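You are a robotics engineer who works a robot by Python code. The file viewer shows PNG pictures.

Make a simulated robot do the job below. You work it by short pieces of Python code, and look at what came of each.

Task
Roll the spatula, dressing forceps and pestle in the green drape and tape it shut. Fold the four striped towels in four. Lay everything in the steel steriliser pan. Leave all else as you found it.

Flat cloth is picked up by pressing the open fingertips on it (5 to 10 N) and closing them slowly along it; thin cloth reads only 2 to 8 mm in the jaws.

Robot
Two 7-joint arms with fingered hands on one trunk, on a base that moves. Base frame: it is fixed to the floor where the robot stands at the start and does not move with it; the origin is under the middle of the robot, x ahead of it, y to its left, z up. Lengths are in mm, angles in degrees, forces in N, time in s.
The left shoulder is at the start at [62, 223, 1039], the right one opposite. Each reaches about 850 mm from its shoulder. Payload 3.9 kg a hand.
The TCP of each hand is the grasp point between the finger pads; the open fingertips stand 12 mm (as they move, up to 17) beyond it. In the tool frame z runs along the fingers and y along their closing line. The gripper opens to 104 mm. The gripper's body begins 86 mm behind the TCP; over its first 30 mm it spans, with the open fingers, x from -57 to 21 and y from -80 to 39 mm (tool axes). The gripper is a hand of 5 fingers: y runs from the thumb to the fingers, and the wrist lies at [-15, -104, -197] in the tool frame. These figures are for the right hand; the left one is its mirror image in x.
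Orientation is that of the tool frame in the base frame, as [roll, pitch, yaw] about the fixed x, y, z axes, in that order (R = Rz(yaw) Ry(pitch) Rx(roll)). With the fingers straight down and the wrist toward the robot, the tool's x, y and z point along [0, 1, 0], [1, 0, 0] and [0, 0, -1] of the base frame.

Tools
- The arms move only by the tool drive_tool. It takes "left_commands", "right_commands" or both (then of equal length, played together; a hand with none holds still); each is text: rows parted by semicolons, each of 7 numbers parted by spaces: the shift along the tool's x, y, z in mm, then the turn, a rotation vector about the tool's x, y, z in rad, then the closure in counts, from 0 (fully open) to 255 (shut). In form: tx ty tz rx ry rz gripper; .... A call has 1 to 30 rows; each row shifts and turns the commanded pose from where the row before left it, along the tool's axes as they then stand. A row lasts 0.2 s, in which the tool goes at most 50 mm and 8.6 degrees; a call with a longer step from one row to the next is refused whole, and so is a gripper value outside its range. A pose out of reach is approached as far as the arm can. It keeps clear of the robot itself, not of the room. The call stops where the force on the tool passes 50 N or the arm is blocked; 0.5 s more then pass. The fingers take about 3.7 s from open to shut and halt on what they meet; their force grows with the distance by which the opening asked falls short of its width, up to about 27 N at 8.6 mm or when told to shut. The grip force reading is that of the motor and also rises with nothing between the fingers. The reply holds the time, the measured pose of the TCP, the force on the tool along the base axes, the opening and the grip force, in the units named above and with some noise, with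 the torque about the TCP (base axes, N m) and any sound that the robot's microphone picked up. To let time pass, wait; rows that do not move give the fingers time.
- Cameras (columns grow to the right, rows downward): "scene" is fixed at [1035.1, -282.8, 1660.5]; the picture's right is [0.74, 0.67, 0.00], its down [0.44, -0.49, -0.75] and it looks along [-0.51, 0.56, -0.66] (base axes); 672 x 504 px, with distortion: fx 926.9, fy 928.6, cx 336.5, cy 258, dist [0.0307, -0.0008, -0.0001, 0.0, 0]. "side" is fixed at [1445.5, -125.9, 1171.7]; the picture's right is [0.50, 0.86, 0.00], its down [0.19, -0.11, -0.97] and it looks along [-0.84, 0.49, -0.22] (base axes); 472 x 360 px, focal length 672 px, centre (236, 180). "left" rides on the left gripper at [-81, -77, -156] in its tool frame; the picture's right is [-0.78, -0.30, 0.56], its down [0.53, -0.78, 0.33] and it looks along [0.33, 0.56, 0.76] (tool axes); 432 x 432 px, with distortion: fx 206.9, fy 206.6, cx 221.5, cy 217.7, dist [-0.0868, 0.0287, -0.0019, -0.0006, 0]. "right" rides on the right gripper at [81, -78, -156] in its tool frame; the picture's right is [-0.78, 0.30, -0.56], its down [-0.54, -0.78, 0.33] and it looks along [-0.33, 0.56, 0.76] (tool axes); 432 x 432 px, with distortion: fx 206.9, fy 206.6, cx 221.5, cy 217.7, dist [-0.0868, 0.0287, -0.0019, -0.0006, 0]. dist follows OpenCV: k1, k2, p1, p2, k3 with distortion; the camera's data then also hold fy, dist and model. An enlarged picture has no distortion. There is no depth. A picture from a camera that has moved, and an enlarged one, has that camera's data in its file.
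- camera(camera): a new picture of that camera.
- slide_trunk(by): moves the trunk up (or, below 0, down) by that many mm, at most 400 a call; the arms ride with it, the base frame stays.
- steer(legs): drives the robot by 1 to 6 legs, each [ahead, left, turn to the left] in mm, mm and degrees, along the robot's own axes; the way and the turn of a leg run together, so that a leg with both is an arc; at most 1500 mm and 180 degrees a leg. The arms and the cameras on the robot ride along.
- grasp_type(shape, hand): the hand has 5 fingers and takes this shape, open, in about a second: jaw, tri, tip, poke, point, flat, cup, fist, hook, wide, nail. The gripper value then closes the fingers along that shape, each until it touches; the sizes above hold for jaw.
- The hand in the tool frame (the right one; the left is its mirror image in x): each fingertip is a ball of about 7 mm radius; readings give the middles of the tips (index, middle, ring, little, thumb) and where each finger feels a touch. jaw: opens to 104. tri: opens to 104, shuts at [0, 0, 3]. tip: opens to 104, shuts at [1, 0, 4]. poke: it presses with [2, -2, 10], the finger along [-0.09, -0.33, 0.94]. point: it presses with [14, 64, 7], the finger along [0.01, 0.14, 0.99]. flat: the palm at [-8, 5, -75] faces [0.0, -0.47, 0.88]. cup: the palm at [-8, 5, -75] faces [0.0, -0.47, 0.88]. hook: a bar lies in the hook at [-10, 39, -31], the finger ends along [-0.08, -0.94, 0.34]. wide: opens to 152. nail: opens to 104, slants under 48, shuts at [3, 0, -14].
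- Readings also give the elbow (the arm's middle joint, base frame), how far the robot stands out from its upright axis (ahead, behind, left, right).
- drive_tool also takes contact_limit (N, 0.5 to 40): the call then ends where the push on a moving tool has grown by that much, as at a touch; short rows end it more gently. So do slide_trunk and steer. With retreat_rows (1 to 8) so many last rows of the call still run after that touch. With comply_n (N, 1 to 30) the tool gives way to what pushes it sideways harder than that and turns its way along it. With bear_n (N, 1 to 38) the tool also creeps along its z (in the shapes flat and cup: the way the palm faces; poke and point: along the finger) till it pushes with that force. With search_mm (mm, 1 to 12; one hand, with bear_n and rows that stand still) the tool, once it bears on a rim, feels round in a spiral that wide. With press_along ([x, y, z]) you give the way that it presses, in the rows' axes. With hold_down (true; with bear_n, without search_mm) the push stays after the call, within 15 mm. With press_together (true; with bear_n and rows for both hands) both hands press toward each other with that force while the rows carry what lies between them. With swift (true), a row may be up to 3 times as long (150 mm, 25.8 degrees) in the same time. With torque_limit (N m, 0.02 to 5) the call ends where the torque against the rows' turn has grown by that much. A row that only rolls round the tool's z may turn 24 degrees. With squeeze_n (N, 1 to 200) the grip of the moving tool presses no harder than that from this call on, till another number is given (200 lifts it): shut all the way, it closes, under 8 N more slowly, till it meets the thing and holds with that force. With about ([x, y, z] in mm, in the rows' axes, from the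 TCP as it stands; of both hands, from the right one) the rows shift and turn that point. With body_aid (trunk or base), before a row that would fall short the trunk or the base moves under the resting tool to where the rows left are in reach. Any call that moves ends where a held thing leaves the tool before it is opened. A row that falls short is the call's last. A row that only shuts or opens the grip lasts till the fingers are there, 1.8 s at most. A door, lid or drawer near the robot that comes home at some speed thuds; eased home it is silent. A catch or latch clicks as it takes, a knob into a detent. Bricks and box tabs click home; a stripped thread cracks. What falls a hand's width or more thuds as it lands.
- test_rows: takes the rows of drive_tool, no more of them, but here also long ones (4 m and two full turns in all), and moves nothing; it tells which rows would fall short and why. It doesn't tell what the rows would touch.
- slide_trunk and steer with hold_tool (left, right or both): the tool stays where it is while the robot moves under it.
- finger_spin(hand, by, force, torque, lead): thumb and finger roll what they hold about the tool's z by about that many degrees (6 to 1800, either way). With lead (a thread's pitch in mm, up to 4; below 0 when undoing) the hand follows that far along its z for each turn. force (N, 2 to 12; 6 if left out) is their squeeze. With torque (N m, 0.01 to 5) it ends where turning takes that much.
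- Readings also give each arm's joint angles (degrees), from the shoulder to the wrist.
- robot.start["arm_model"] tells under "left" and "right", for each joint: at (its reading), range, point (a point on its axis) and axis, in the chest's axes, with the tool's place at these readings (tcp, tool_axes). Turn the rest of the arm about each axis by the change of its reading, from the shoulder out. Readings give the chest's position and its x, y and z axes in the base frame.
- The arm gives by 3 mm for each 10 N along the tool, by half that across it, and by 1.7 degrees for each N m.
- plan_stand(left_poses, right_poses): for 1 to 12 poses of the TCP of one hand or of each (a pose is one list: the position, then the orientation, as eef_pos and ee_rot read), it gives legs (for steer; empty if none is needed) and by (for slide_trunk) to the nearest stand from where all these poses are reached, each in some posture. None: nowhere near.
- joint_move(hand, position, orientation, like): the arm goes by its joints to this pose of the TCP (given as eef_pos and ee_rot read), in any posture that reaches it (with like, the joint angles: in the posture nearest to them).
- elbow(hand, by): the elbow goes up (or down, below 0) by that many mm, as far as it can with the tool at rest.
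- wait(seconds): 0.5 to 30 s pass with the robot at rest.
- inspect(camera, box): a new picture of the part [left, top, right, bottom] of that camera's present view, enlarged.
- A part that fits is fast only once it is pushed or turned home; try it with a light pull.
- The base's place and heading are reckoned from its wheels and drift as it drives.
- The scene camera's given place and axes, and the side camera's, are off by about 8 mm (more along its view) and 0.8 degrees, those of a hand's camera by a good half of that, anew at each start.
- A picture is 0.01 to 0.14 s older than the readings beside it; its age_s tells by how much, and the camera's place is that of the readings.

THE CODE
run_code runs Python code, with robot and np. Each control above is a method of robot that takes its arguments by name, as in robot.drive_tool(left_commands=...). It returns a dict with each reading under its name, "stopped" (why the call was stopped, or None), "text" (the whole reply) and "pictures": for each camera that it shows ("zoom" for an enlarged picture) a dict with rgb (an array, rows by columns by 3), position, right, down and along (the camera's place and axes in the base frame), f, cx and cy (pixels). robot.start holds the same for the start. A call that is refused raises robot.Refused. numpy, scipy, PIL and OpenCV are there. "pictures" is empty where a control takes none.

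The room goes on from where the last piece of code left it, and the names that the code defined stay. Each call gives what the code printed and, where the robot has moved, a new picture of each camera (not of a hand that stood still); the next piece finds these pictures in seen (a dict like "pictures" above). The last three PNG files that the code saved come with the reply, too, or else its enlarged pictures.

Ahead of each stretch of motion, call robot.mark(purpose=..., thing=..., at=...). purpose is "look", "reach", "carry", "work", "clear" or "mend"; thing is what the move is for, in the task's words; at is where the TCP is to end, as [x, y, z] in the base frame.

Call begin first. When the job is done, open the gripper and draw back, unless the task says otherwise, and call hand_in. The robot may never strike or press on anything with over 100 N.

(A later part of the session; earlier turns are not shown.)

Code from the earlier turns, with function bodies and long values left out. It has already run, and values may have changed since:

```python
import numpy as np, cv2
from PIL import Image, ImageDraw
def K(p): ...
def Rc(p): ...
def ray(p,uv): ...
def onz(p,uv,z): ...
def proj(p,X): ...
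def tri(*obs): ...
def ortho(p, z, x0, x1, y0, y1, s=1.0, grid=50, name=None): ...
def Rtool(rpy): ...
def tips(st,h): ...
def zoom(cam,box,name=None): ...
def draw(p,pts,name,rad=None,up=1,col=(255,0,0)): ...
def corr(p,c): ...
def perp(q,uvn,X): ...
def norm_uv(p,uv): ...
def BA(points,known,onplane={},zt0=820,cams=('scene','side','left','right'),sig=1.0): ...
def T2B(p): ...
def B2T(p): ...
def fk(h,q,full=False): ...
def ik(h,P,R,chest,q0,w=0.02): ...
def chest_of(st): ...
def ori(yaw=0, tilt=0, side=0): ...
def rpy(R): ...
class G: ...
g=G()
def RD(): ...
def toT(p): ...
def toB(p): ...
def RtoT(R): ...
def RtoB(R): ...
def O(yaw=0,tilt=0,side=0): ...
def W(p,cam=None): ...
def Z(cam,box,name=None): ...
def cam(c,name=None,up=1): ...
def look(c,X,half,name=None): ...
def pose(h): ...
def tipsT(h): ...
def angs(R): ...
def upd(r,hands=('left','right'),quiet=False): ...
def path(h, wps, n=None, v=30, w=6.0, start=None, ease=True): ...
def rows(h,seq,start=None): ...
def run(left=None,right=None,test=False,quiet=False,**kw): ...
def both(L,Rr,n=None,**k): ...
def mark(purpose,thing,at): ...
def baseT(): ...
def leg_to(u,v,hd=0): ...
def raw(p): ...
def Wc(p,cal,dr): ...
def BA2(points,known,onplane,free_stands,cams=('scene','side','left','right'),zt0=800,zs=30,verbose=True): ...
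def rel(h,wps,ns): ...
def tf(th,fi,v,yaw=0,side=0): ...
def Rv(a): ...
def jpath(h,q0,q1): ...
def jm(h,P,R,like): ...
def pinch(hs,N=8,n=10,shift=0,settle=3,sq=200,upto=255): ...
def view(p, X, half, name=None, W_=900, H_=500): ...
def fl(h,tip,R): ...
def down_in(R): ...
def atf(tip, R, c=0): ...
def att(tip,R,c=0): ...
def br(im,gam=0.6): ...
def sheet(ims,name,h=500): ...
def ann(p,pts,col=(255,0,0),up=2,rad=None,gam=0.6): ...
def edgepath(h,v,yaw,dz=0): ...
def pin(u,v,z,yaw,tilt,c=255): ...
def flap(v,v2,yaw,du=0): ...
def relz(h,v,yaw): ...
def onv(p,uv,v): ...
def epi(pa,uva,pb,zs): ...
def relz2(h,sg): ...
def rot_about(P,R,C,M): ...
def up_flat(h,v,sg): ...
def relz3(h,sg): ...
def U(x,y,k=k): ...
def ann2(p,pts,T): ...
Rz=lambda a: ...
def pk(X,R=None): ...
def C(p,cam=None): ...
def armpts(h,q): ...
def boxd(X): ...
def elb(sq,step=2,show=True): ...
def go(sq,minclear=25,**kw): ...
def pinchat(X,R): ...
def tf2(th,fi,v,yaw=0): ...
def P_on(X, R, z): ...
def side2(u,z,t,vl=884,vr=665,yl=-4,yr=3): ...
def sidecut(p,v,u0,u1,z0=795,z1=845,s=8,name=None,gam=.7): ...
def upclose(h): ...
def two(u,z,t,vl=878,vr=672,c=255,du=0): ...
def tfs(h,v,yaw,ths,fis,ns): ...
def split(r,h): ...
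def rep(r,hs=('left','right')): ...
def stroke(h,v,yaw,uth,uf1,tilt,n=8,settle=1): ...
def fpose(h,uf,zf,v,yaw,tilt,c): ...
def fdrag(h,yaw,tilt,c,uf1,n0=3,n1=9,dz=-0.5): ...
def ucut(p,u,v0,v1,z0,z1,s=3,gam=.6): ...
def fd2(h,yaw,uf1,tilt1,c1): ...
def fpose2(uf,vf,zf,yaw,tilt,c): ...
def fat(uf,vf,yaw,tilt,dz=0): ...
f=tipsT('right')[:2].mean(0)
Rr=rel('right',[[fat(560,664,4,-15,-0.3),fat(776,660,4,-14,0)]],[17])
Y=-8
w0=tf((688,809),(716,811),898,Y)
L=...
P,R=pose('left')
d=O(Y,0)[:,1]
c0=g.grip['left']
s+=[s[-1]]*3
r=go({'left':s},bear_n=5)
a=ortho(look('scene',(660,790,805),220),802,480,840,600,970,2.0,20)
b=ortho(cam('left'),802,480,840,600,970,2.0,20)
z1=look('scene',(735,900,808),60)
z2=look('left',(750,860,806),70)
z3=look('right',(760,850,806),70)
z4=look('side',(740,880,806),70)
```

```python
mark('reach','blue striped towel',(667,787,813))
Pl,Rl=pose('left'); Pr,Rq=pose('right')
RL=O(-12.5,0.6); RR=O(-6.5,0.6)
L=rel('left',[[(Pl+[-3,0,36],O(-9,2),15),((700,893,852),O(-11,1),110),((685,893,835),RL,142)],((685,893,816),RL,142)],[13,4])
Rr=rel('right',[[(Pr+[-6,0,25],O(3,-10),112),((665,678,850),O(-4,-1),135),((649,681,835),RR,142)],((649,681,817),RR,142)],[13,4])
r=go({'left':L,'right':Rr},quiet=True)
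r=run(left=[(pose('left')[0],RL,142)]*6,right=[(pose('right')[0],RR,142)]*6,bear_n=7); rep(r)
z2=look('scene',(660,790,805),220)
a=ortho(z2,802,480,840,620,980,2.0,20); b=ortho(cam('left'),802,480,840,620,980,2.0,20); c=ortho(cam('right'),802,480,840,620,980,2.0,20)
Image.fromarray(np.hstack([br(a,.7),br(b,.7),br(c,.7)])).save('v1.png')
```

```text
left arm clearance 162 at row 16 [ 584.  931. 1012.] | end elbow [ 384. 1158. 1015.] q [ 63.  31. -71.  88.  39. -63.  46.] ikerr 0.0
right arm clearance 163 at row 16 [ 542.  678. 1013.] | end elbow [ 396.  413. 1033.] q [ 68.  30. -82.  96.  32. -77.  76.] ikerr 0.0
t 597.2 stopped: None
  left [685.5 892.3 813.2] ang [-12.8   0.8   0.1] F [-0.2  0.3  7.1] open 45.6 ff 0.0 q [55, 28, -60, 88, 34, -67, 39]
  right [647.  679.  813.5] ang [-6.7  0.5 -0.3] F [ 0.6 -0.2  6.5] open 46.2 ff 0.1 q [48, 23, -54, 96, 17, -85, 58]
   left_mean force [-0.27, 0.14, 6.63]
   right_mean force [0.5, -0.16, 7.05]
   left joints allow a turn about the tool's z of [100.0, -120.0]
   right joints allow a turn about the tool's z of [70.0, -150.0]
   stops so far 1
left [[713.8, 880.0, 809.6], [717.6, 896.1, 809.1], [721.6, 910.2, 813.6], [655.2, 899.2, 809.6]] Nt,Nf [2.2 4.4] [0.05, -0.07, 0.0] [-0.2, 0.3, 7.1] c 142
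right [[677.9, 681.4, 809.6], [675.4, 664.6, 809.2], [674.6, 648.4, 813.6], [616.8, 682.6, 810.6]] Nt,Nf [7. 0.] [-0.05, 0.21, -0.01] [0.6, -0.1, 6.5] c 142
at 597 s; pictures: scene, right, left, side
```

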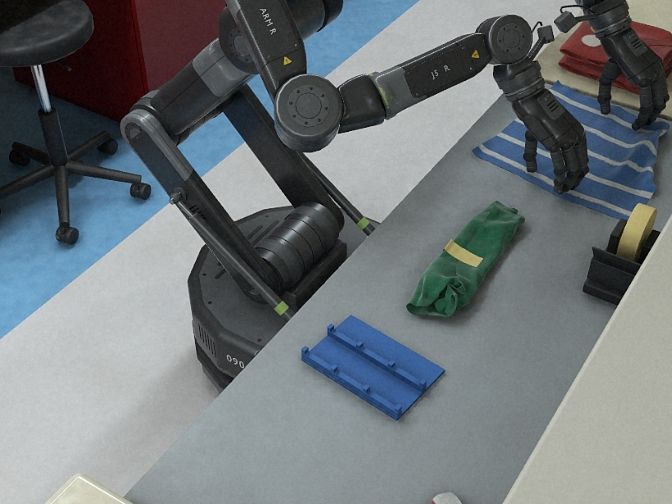

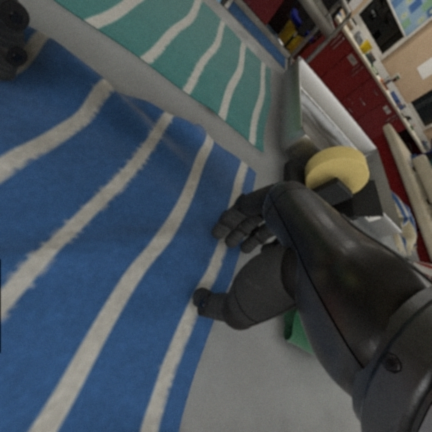

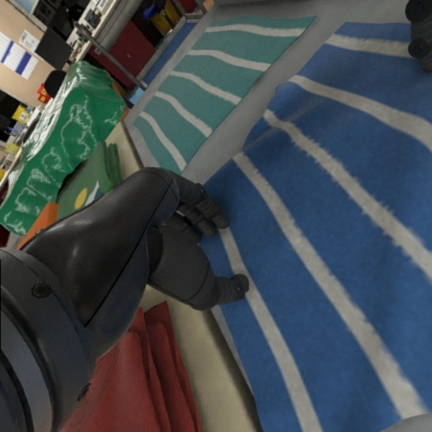

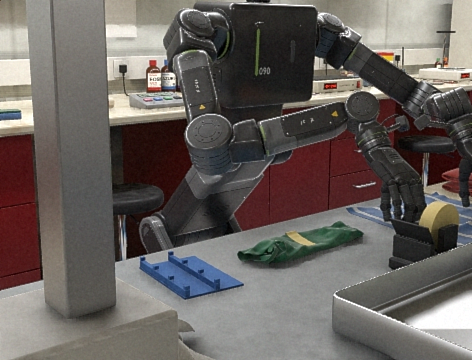

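View /workdir/runs/start0/v1.png

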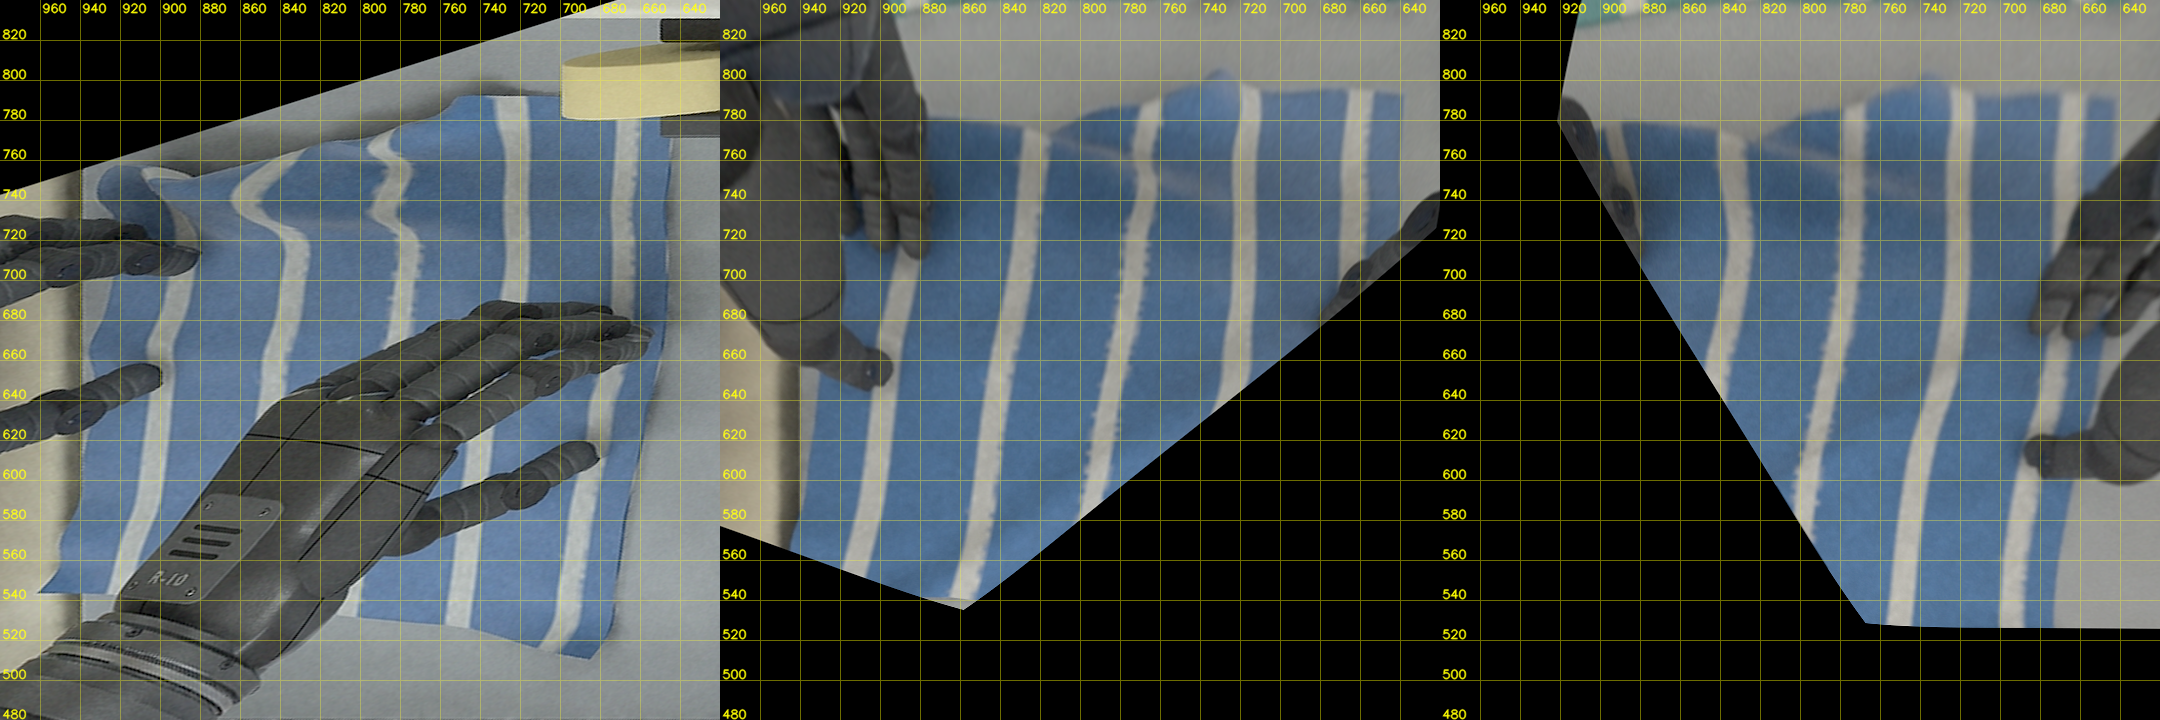

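```python
P,R=pose('right'); RR=O(-6.5,-0.6)
r=run(right=[(P+[0,0,4],RR,142),(P+[7,-1,4],RR,142),(P+[7,-1,1],RR,142)],quiet=True)
r=run(left=[(*pose('left'),142)]*5,right=[(*pose('right'),142)]*5,bear_n=7,quiet=True); rep(r)
```

```text
left [[713.7, 880.1, 809.7], [717.7, 896.1, 809.9], [721.4, 910.3, 813.6], [655.8, 899.6, 809.7]] Nt,Nf [3.8 3.3] [0.1, 0.01, 0.04] [0.3, 0.0, 7.6] c 142
right [[684.7, 680.7, 808.8], [682.8, 663.8, 810.3], [681.4, 647.6, 812.5], [623.1, 681.4, 811.8]] Nt,Nf [1.4 4.6] [-0.03, -0.1, -0.01] [-1.0, -0.1, 6.3] c 142
at 600 s; pictures: scene, right, side
```

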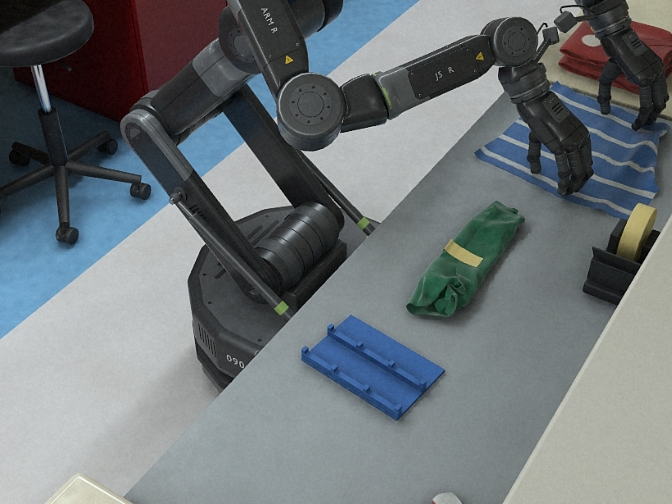

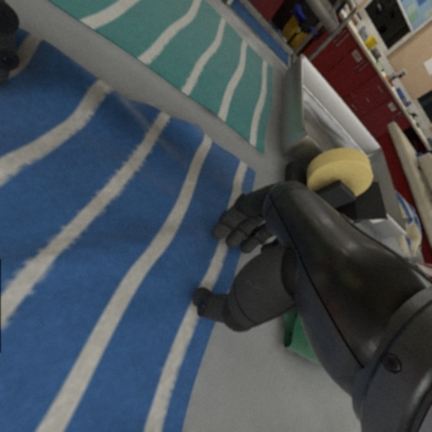

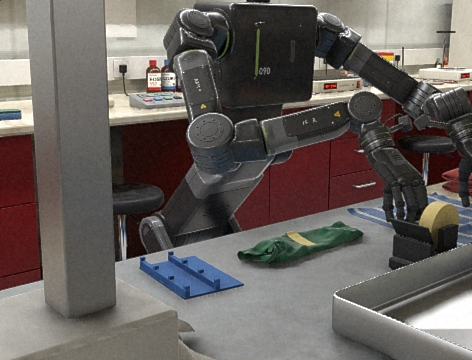

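```python
mark('work','blue striped towel',(670,787,813))
def pinch2(hs,N=7,n=9,dt=None,settle=1,sq=200):
    seq={}
    for h in hs:
        P,R=pose(h); g0=g.grip[h]; a=angs(R); R1=O(a[0],a[1]+(dt or {}).get(h,0),a[2])
        s=[(P,R1,g0)]*settle+[(P,R1,g0+(255-g0)*i/n) for i in range(1,n+1)]; s+=[s[-1]]*2; seq[h]=s
    r=run(**seq,bear_n=N,squeeze_n=sq)
    if r['stopped'] and 'left the tool' in r['stopped']:
        r=run(**{h:[(*pose(h),255)]*3 for h in hs},bear_n=N)
    print([g.st[h+'_fingertips'] for h in hs]); return r
r=pinch2(('left','right'),7,9,{'right':0.3}); rep(r)
z2=look('scene',(660,790,805),220)
a=ortho(z2,802,480,840,620,980,2.0,20); b=ortho(cam('left'),802,480,840,620,980,2.0,20); c=ortho(cam('right'),802,480,840,620,980,2.0,20)
Image.fromarray(np.hstack([br(a,.7),br(b,.7),br(c,.7)])).save('w1.png')
```

```text
t 604.9 stopped: None
  left [685.3 890.6 812.3] ang [-12.9   0.8  -0.1] F [-1.5 -1.4  8.1] open 6.4 ff 27.1 q [55, 28, -60, 87, 34, -67, 39]
  right [653.8 678.3 811.7] ang [-6.6  0.1  0.2] F [0.9 1.  6.6] open 3.1 ff 27.1 q [48, 22, -54, 94, 18, -84, 57]
   left_mean force [0.18, -0.47, 6.74]
   right_mean force [0.82, 0.34, 6.81]
   left joints allow a turn about the tool's z of [100.0, -120.0]
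   right joints allow a turn about the tool's z of [60.0, -140.0]
   stops so far 1
[[[-2.8, 10.8, 3.5], [11.3, 7.9, 1.6], [27.3, 6.2, -1.3], [42.9, 7.7, -11.9], [-0.4, -2.5, -0.1]], [[12.0, 3.6, 1.7], [-10.0, 9.1, 2.9], [-26.8, 5.0, 0.0], [-42.7, 6.4, -12.1], [-1.0, -1.5, -0.3]]]
left [[695.3, 885.5, 809.0], [695.6, 899.9, 810.8], [697.4, 915.9, 813.6], [682.8, 890.8, 812.4]] Nt,Nf [-2.3  9. ] [-0.01, -0.09, -0.01] [-1.3, -1.6, 8.1] c 255
right [[658.8, 689.8, 810.0], [661.7, 667.4, 808.8], [655.7, 651.1, 811.6], [652.2, 677.5, 812.0]] Nt,Nf [ 8.5 -1.7] [-0.07, 0.02, -0.03] [0.7, 1.1, 6.6] c 255
at 606 s; pictures: scene, right, left, side
```

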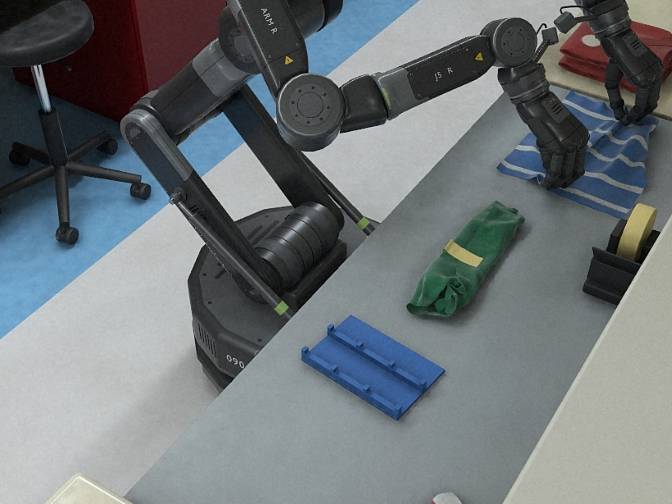

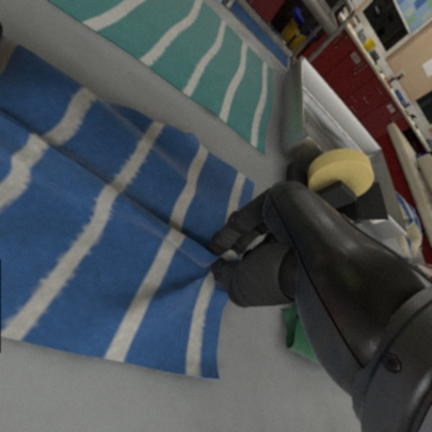

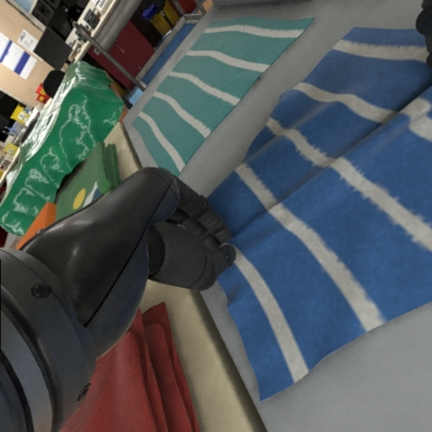

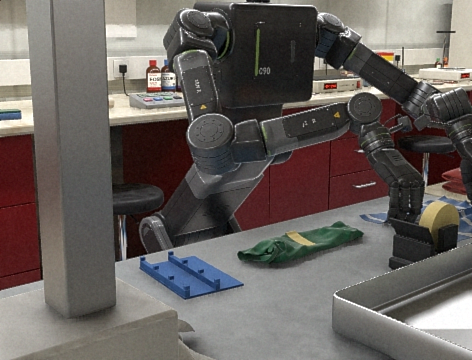

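View /workdir/runs/start0/w1.png

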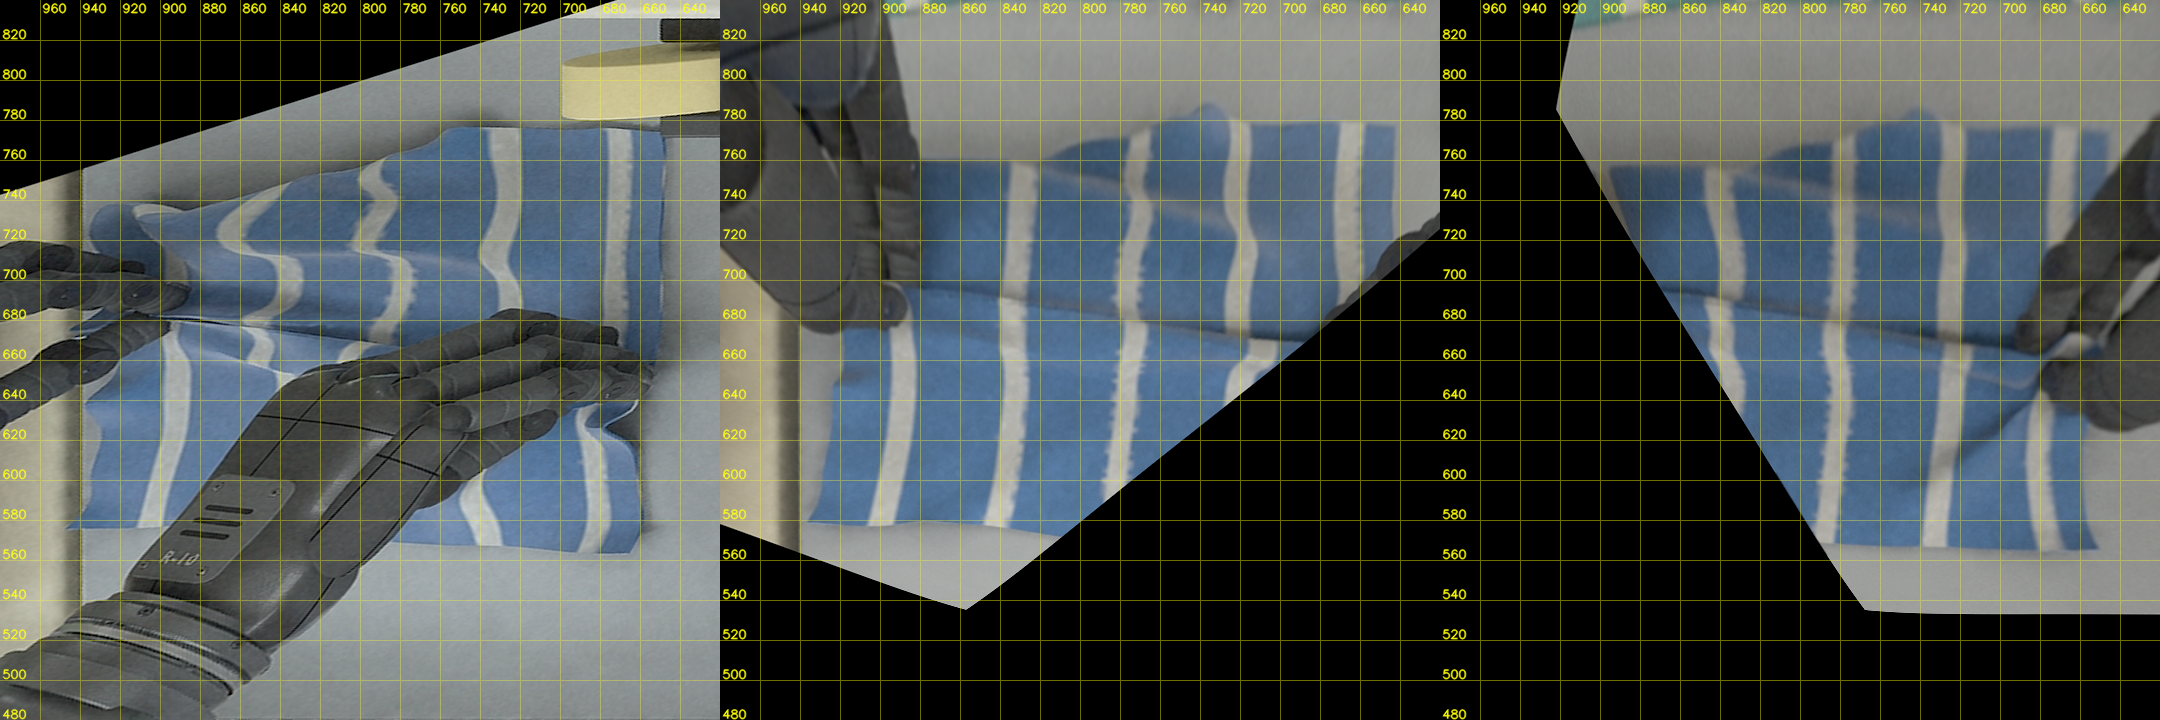

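```python
mark('work','blue striped towel',(690,775,955))
Pl,Rl=pose('left'); Pr,Rq=pose('right')
L=rel('left',[[(Pl+[2,0,35],Rl,255),((705,885,905),O(-7,1),255),((700,882,958),O(-3.5,1),255)]],[12])
Rr=rel('right',[[(Pr+[6,0,35],Rq,255),((700,671,905),O(0,1),255),((700,668,958),O(3.5,1),255)]],[12])
r=go({'left':L,'right':Rr})
z1=look('side',(700,760,890),150); z2=look('scene',(690,740,880),150)
Image.fromarray(np.hstack([cv2.resize(br(z['rgb'],.7),(800,600)) for z in (z1,z2)])).save('v1.png')
```

```text
left arm clearance 163 at row 0 [ 584.  929. 1013.] | end elbow [ 421. 1152. 1137.] q [ 89.  31. -84.  90.  54. -73.  60.] ikerr 0.0
right arm clearance 164 at row 0 [ 548.  675. 1014.] | end elbow [ 415.  402. 1134.] q [ 88.  32. -84.  90.  54. -72.  58.] ikerr 0.0
t 608.9 stopped: None
  left [701.5 883.1 953.2] ang [-3.4  0.8  0.1] F [-0.2 -2.9  0.1] open 6.4 ff 27.5 q [69, 24, -55, 90, 38, -87, 46]
  right [700.  668.  953.1] ang [3.5 0.4 0.1] F [ 0.7  2.6 -0.4] open 2.0 ff 26.4 q [64, 22, -47, 90, 34, -90, 40]
   left joints allow a turn about the tool's z of [110.0, -110.0]
   right joints allow a turn about the tool's z of [110.0, -110.0]
   stops so far 1
at 610 s; pictures: scene, right, left, side, v1.png
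```

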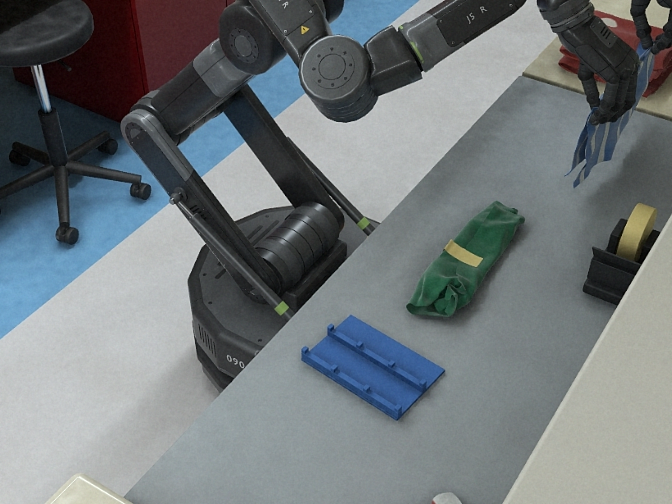

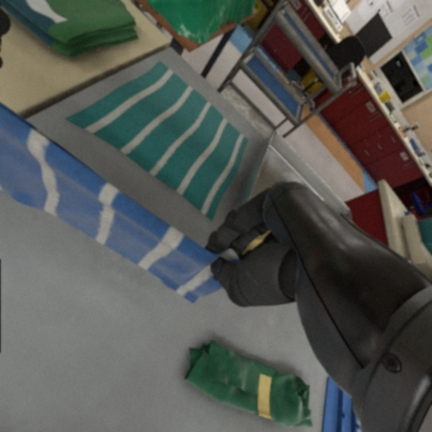

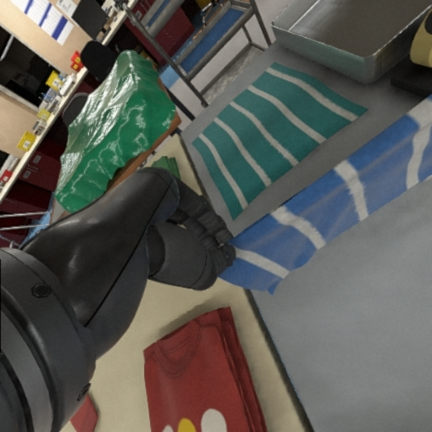

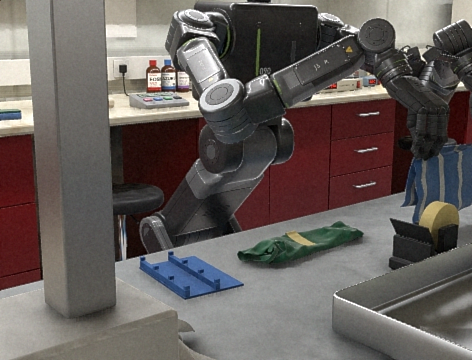

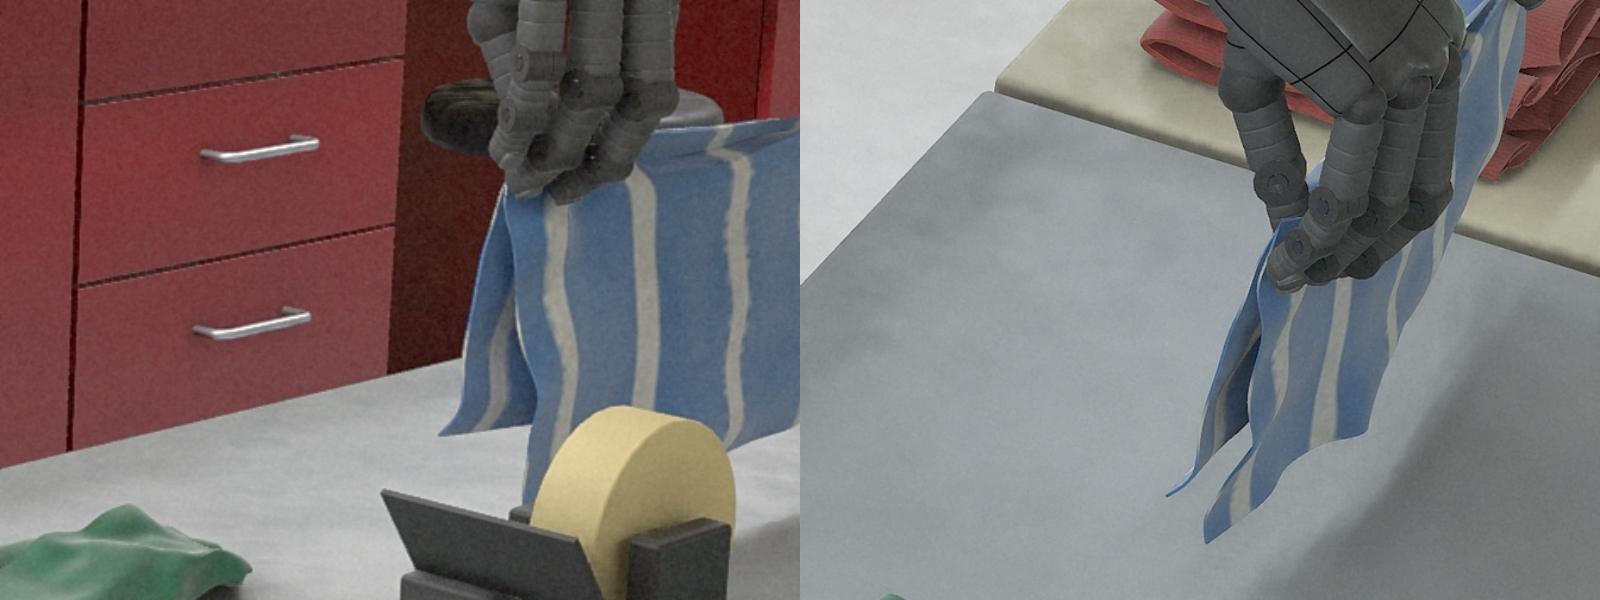

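```python
mark('work','blue striped towel',(570,765,955))
L=rel('left',[[((570,868,953),O(-3.5,0),255)]],[8]); Rr=rel('right',[[((570,655,953),O(3.5,0),255)]],[8])
r=go({'left':L,'right':Rr})
z1=look('side',(570,765,890),150); z2=look('scene',(570,765,880),150)
Image.fromarray(np.hstack([cv2.resize(br(z['rgb'],.7),(z['rgb'].shape[1]*2,z['rgb'].shape[0]*2)) for z in (z1,)])).save('v1.png')
Image.fromarray(cv2.resize(br(z2['rgb'],.7),None,fx=2,fy=2)).save('v2.png')
Image.fromarray(ucut(z1,570,600,920,790,980,3)).save('v3.png')
print(z1['rgb'].shape,z2['rgb'].shape)
```

```text
left arm clearance 274 at row 0 [ 422. 1156. 1135.] | end elbow [ 405. 1185. 1169.] q [ 96.  37. -94. 119.  54. -80.  83.] ikerr 0.0
right arm clearance 248 at row 0 [ 414.  401. 1106.] | end elbow [ 378.  344. 1156.] q [ 94.  44. -91. 121.  54. -79.  77.] ikerr 0.0
t 612.9 stopped: None
  left [568.9 868.6 954.1] ang [-3.4 -0.1 -0.1] F [-0.2 -1.6  0.3] open 6.3 ff 27.0 q [63, 29, -55, 119, 37, -103, 61]
  right [570.2 654.6 953.6] ang [3.5 0.3 0. ] F [ 0.9  1.3 -0.3] open 2.0 ff 26.5 q [54, 32, -44, 121, 35, -104, 52]
   left joints allow a turn about the tool's z of [230.0, -110.0]
   right joints allow a turn about the tool's z of [110.0, -220.0]
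   stops so far 1
(360, 472, 3) (506, 672, 3)
at 613 s; pictures: scene, right, left, side, v1.png, v2.png, v3.png
```

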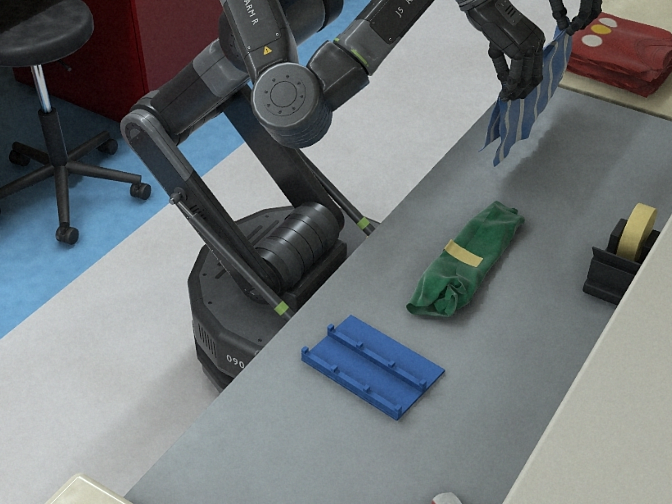

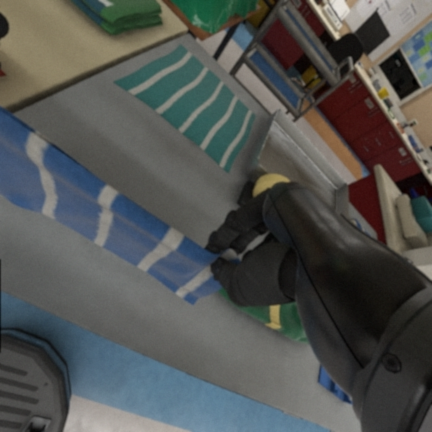

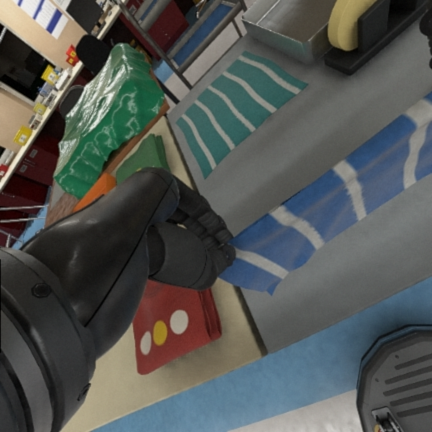

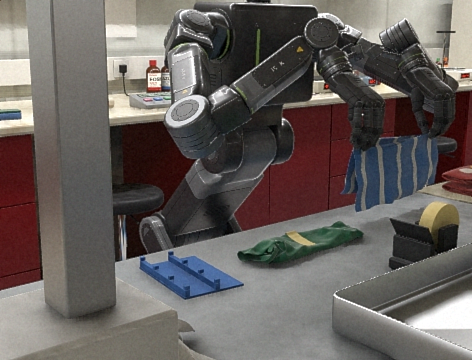

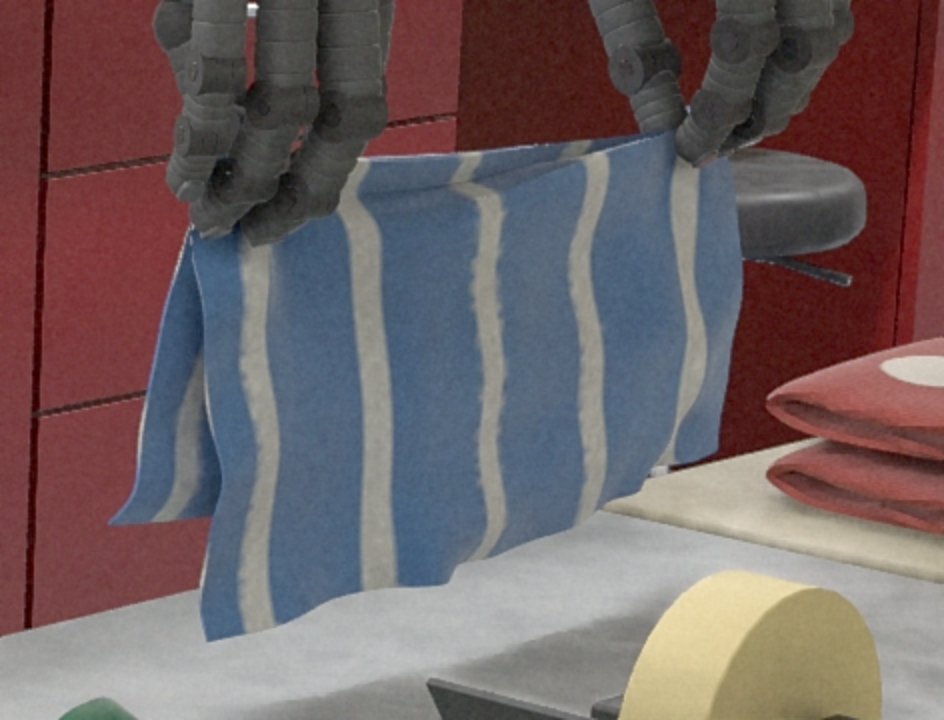

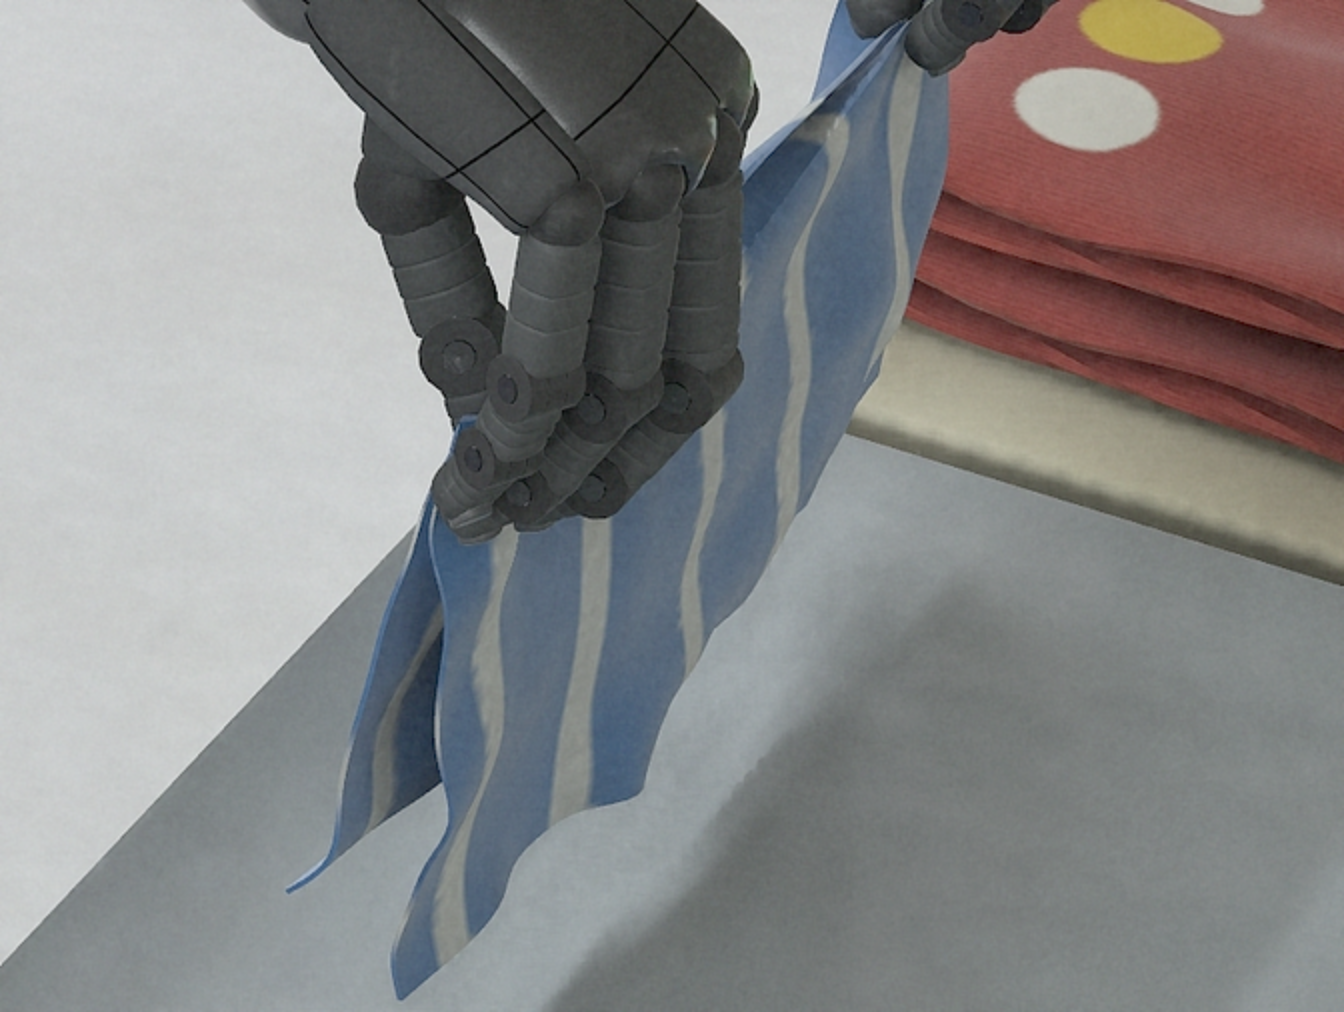

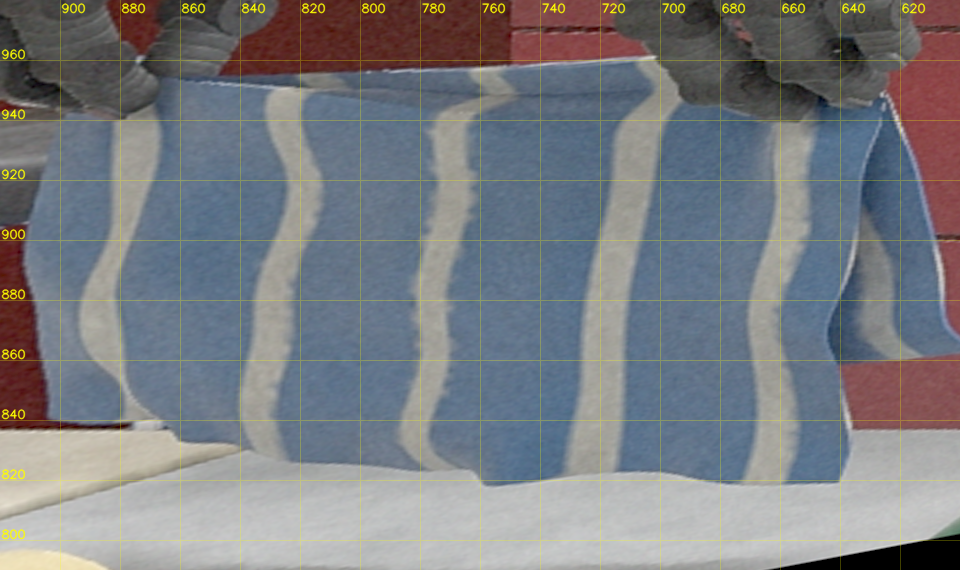

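```python
mark('work','blue striped towel',(660,765,826))
def pair(u,z,t,vl,vr,c=255,yl=-3.5,yr=3.5): return ((u,vl,z),Rv(t)@O(yl,0),c),((u,vr,z),Rv(t)@O(yr,0),c)
W_=[pair(545,945,0,868,656),pair(560,915,-6,868,656),pair(597,872,-18,868,656),pair(635,840,-30,868,656),pair(662,826,-36,868,656)]
L=rel('left',[[w[0] for w in W_]],[18]); Rr=rel('right',[[w[1] for w in W_]],[18])
r=go({'left':L,'right':Rr})
z2=look('scene',(610,765,810),180); Image.fromarray(cv2.resize(br(z2['rgb'],.7),None,fx=1.6,fy=1.6)).save('v2.png')
```

```text
left arm clearance 196 at row 17 [ 694.  889. 1046.] | end elbow [ 447. 1059. 1088.] q [ 81.  13. -87.  51.  82. -81.  35.] ikerr 0.0
right arm clearance 196 at row 17 [ 694.  635. 1046.] | end elbow [ 440.  476. 1089.] q [ 81.  18. -87.  53.  82. -81.  33.] ikerr 0.1
t 617.2 stopped: None
  left [661.8 868.9 825.6] ang [ -4.4 -35.9  -2.3] F [-0.4 -0.3  0.7] open 2.0 ff 27.4 q [68, 10, -56, 52, 54, -94, 30]
  right [661.4 656.  825.7] ang [  4.5 -36.1   2.4] F [ 0.5 -0.3  0.1] open 1.7 ff 26.9 q [65, 12, -48, 54, 49, -97, 26]
   left joints allow a turn about the tool's z of [50.0, -50.0]
   right joints allow a turn about the tool's z of [60.0, -50.0]
   stops so far 1
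at 617 s; pictures: scene, right, left, side, v2.png
```

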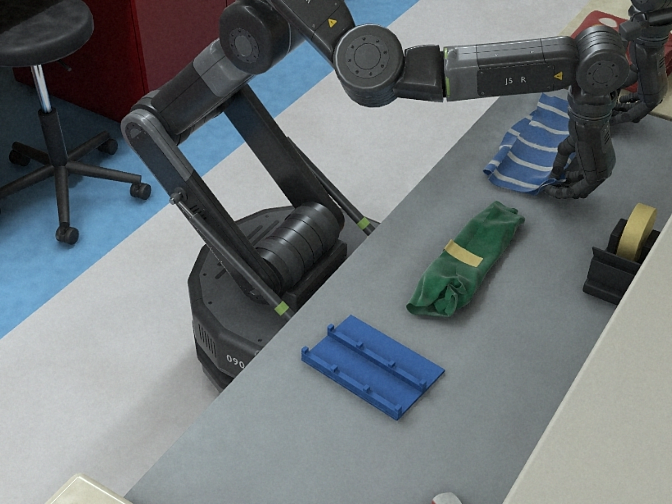

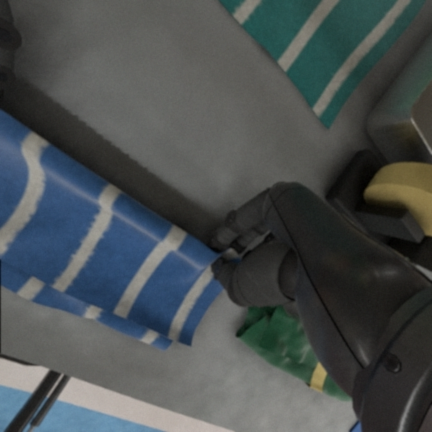

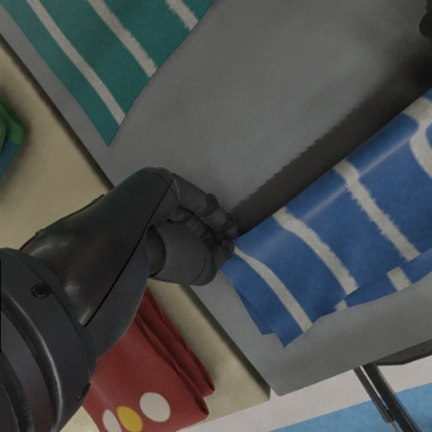

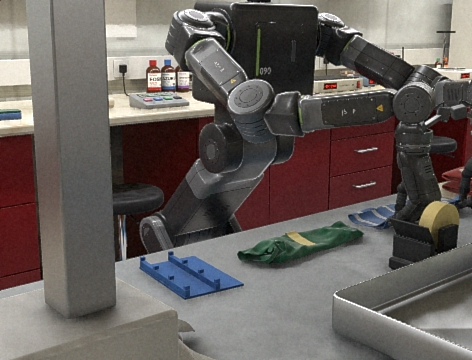

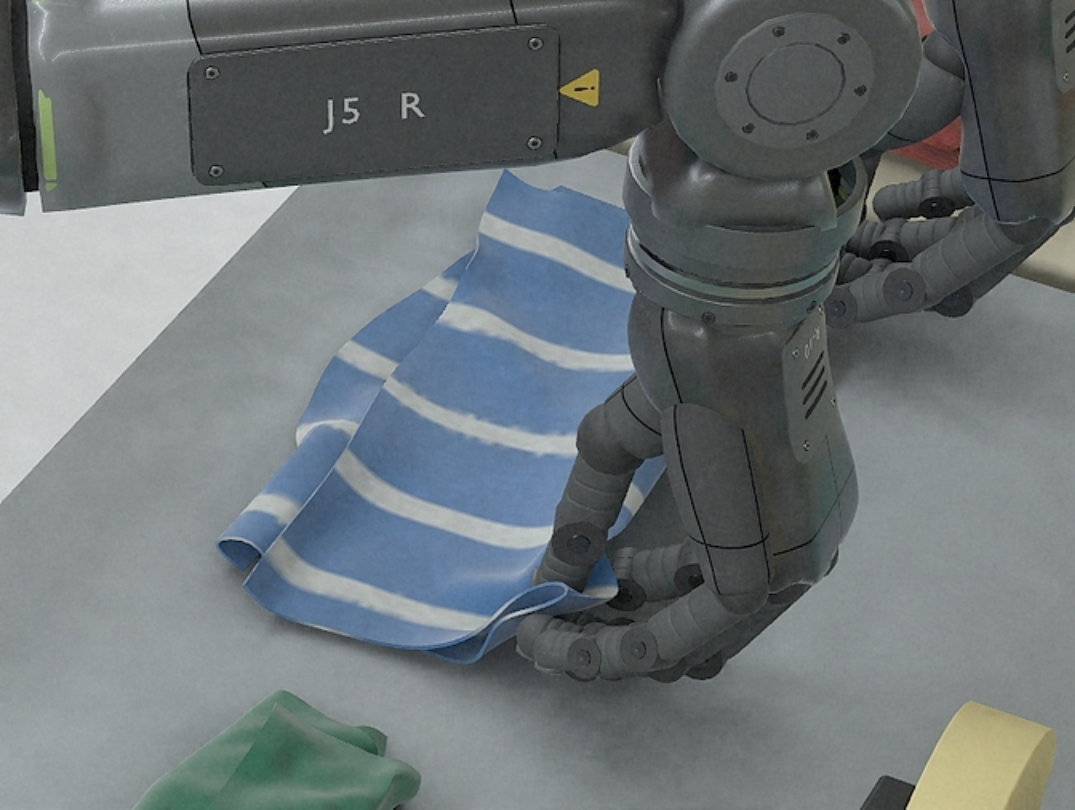

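```python
z1=look('scene',(560,640,806),45); z2=look('scene',(560,860,806),60)
Image.fromarray(np.hstack([cv2.resize(br(z['rgb'],.65),(800,600)) for z in (z1,z2)])).save('v1.png')
Image.fromarray(sidecut(look('scene',(600,635,806),85),630,520,700,790,850,8,gam=.65)).save('v2.png')
a=ortho(look('scene',(600,765,805),180),803,500,700,600,930,3.0,20); Image.fromarray(br(a,.7)).save('v3.png')
```

```text
at 617 s; pictures: v1.png, v2.png, v3.png
```

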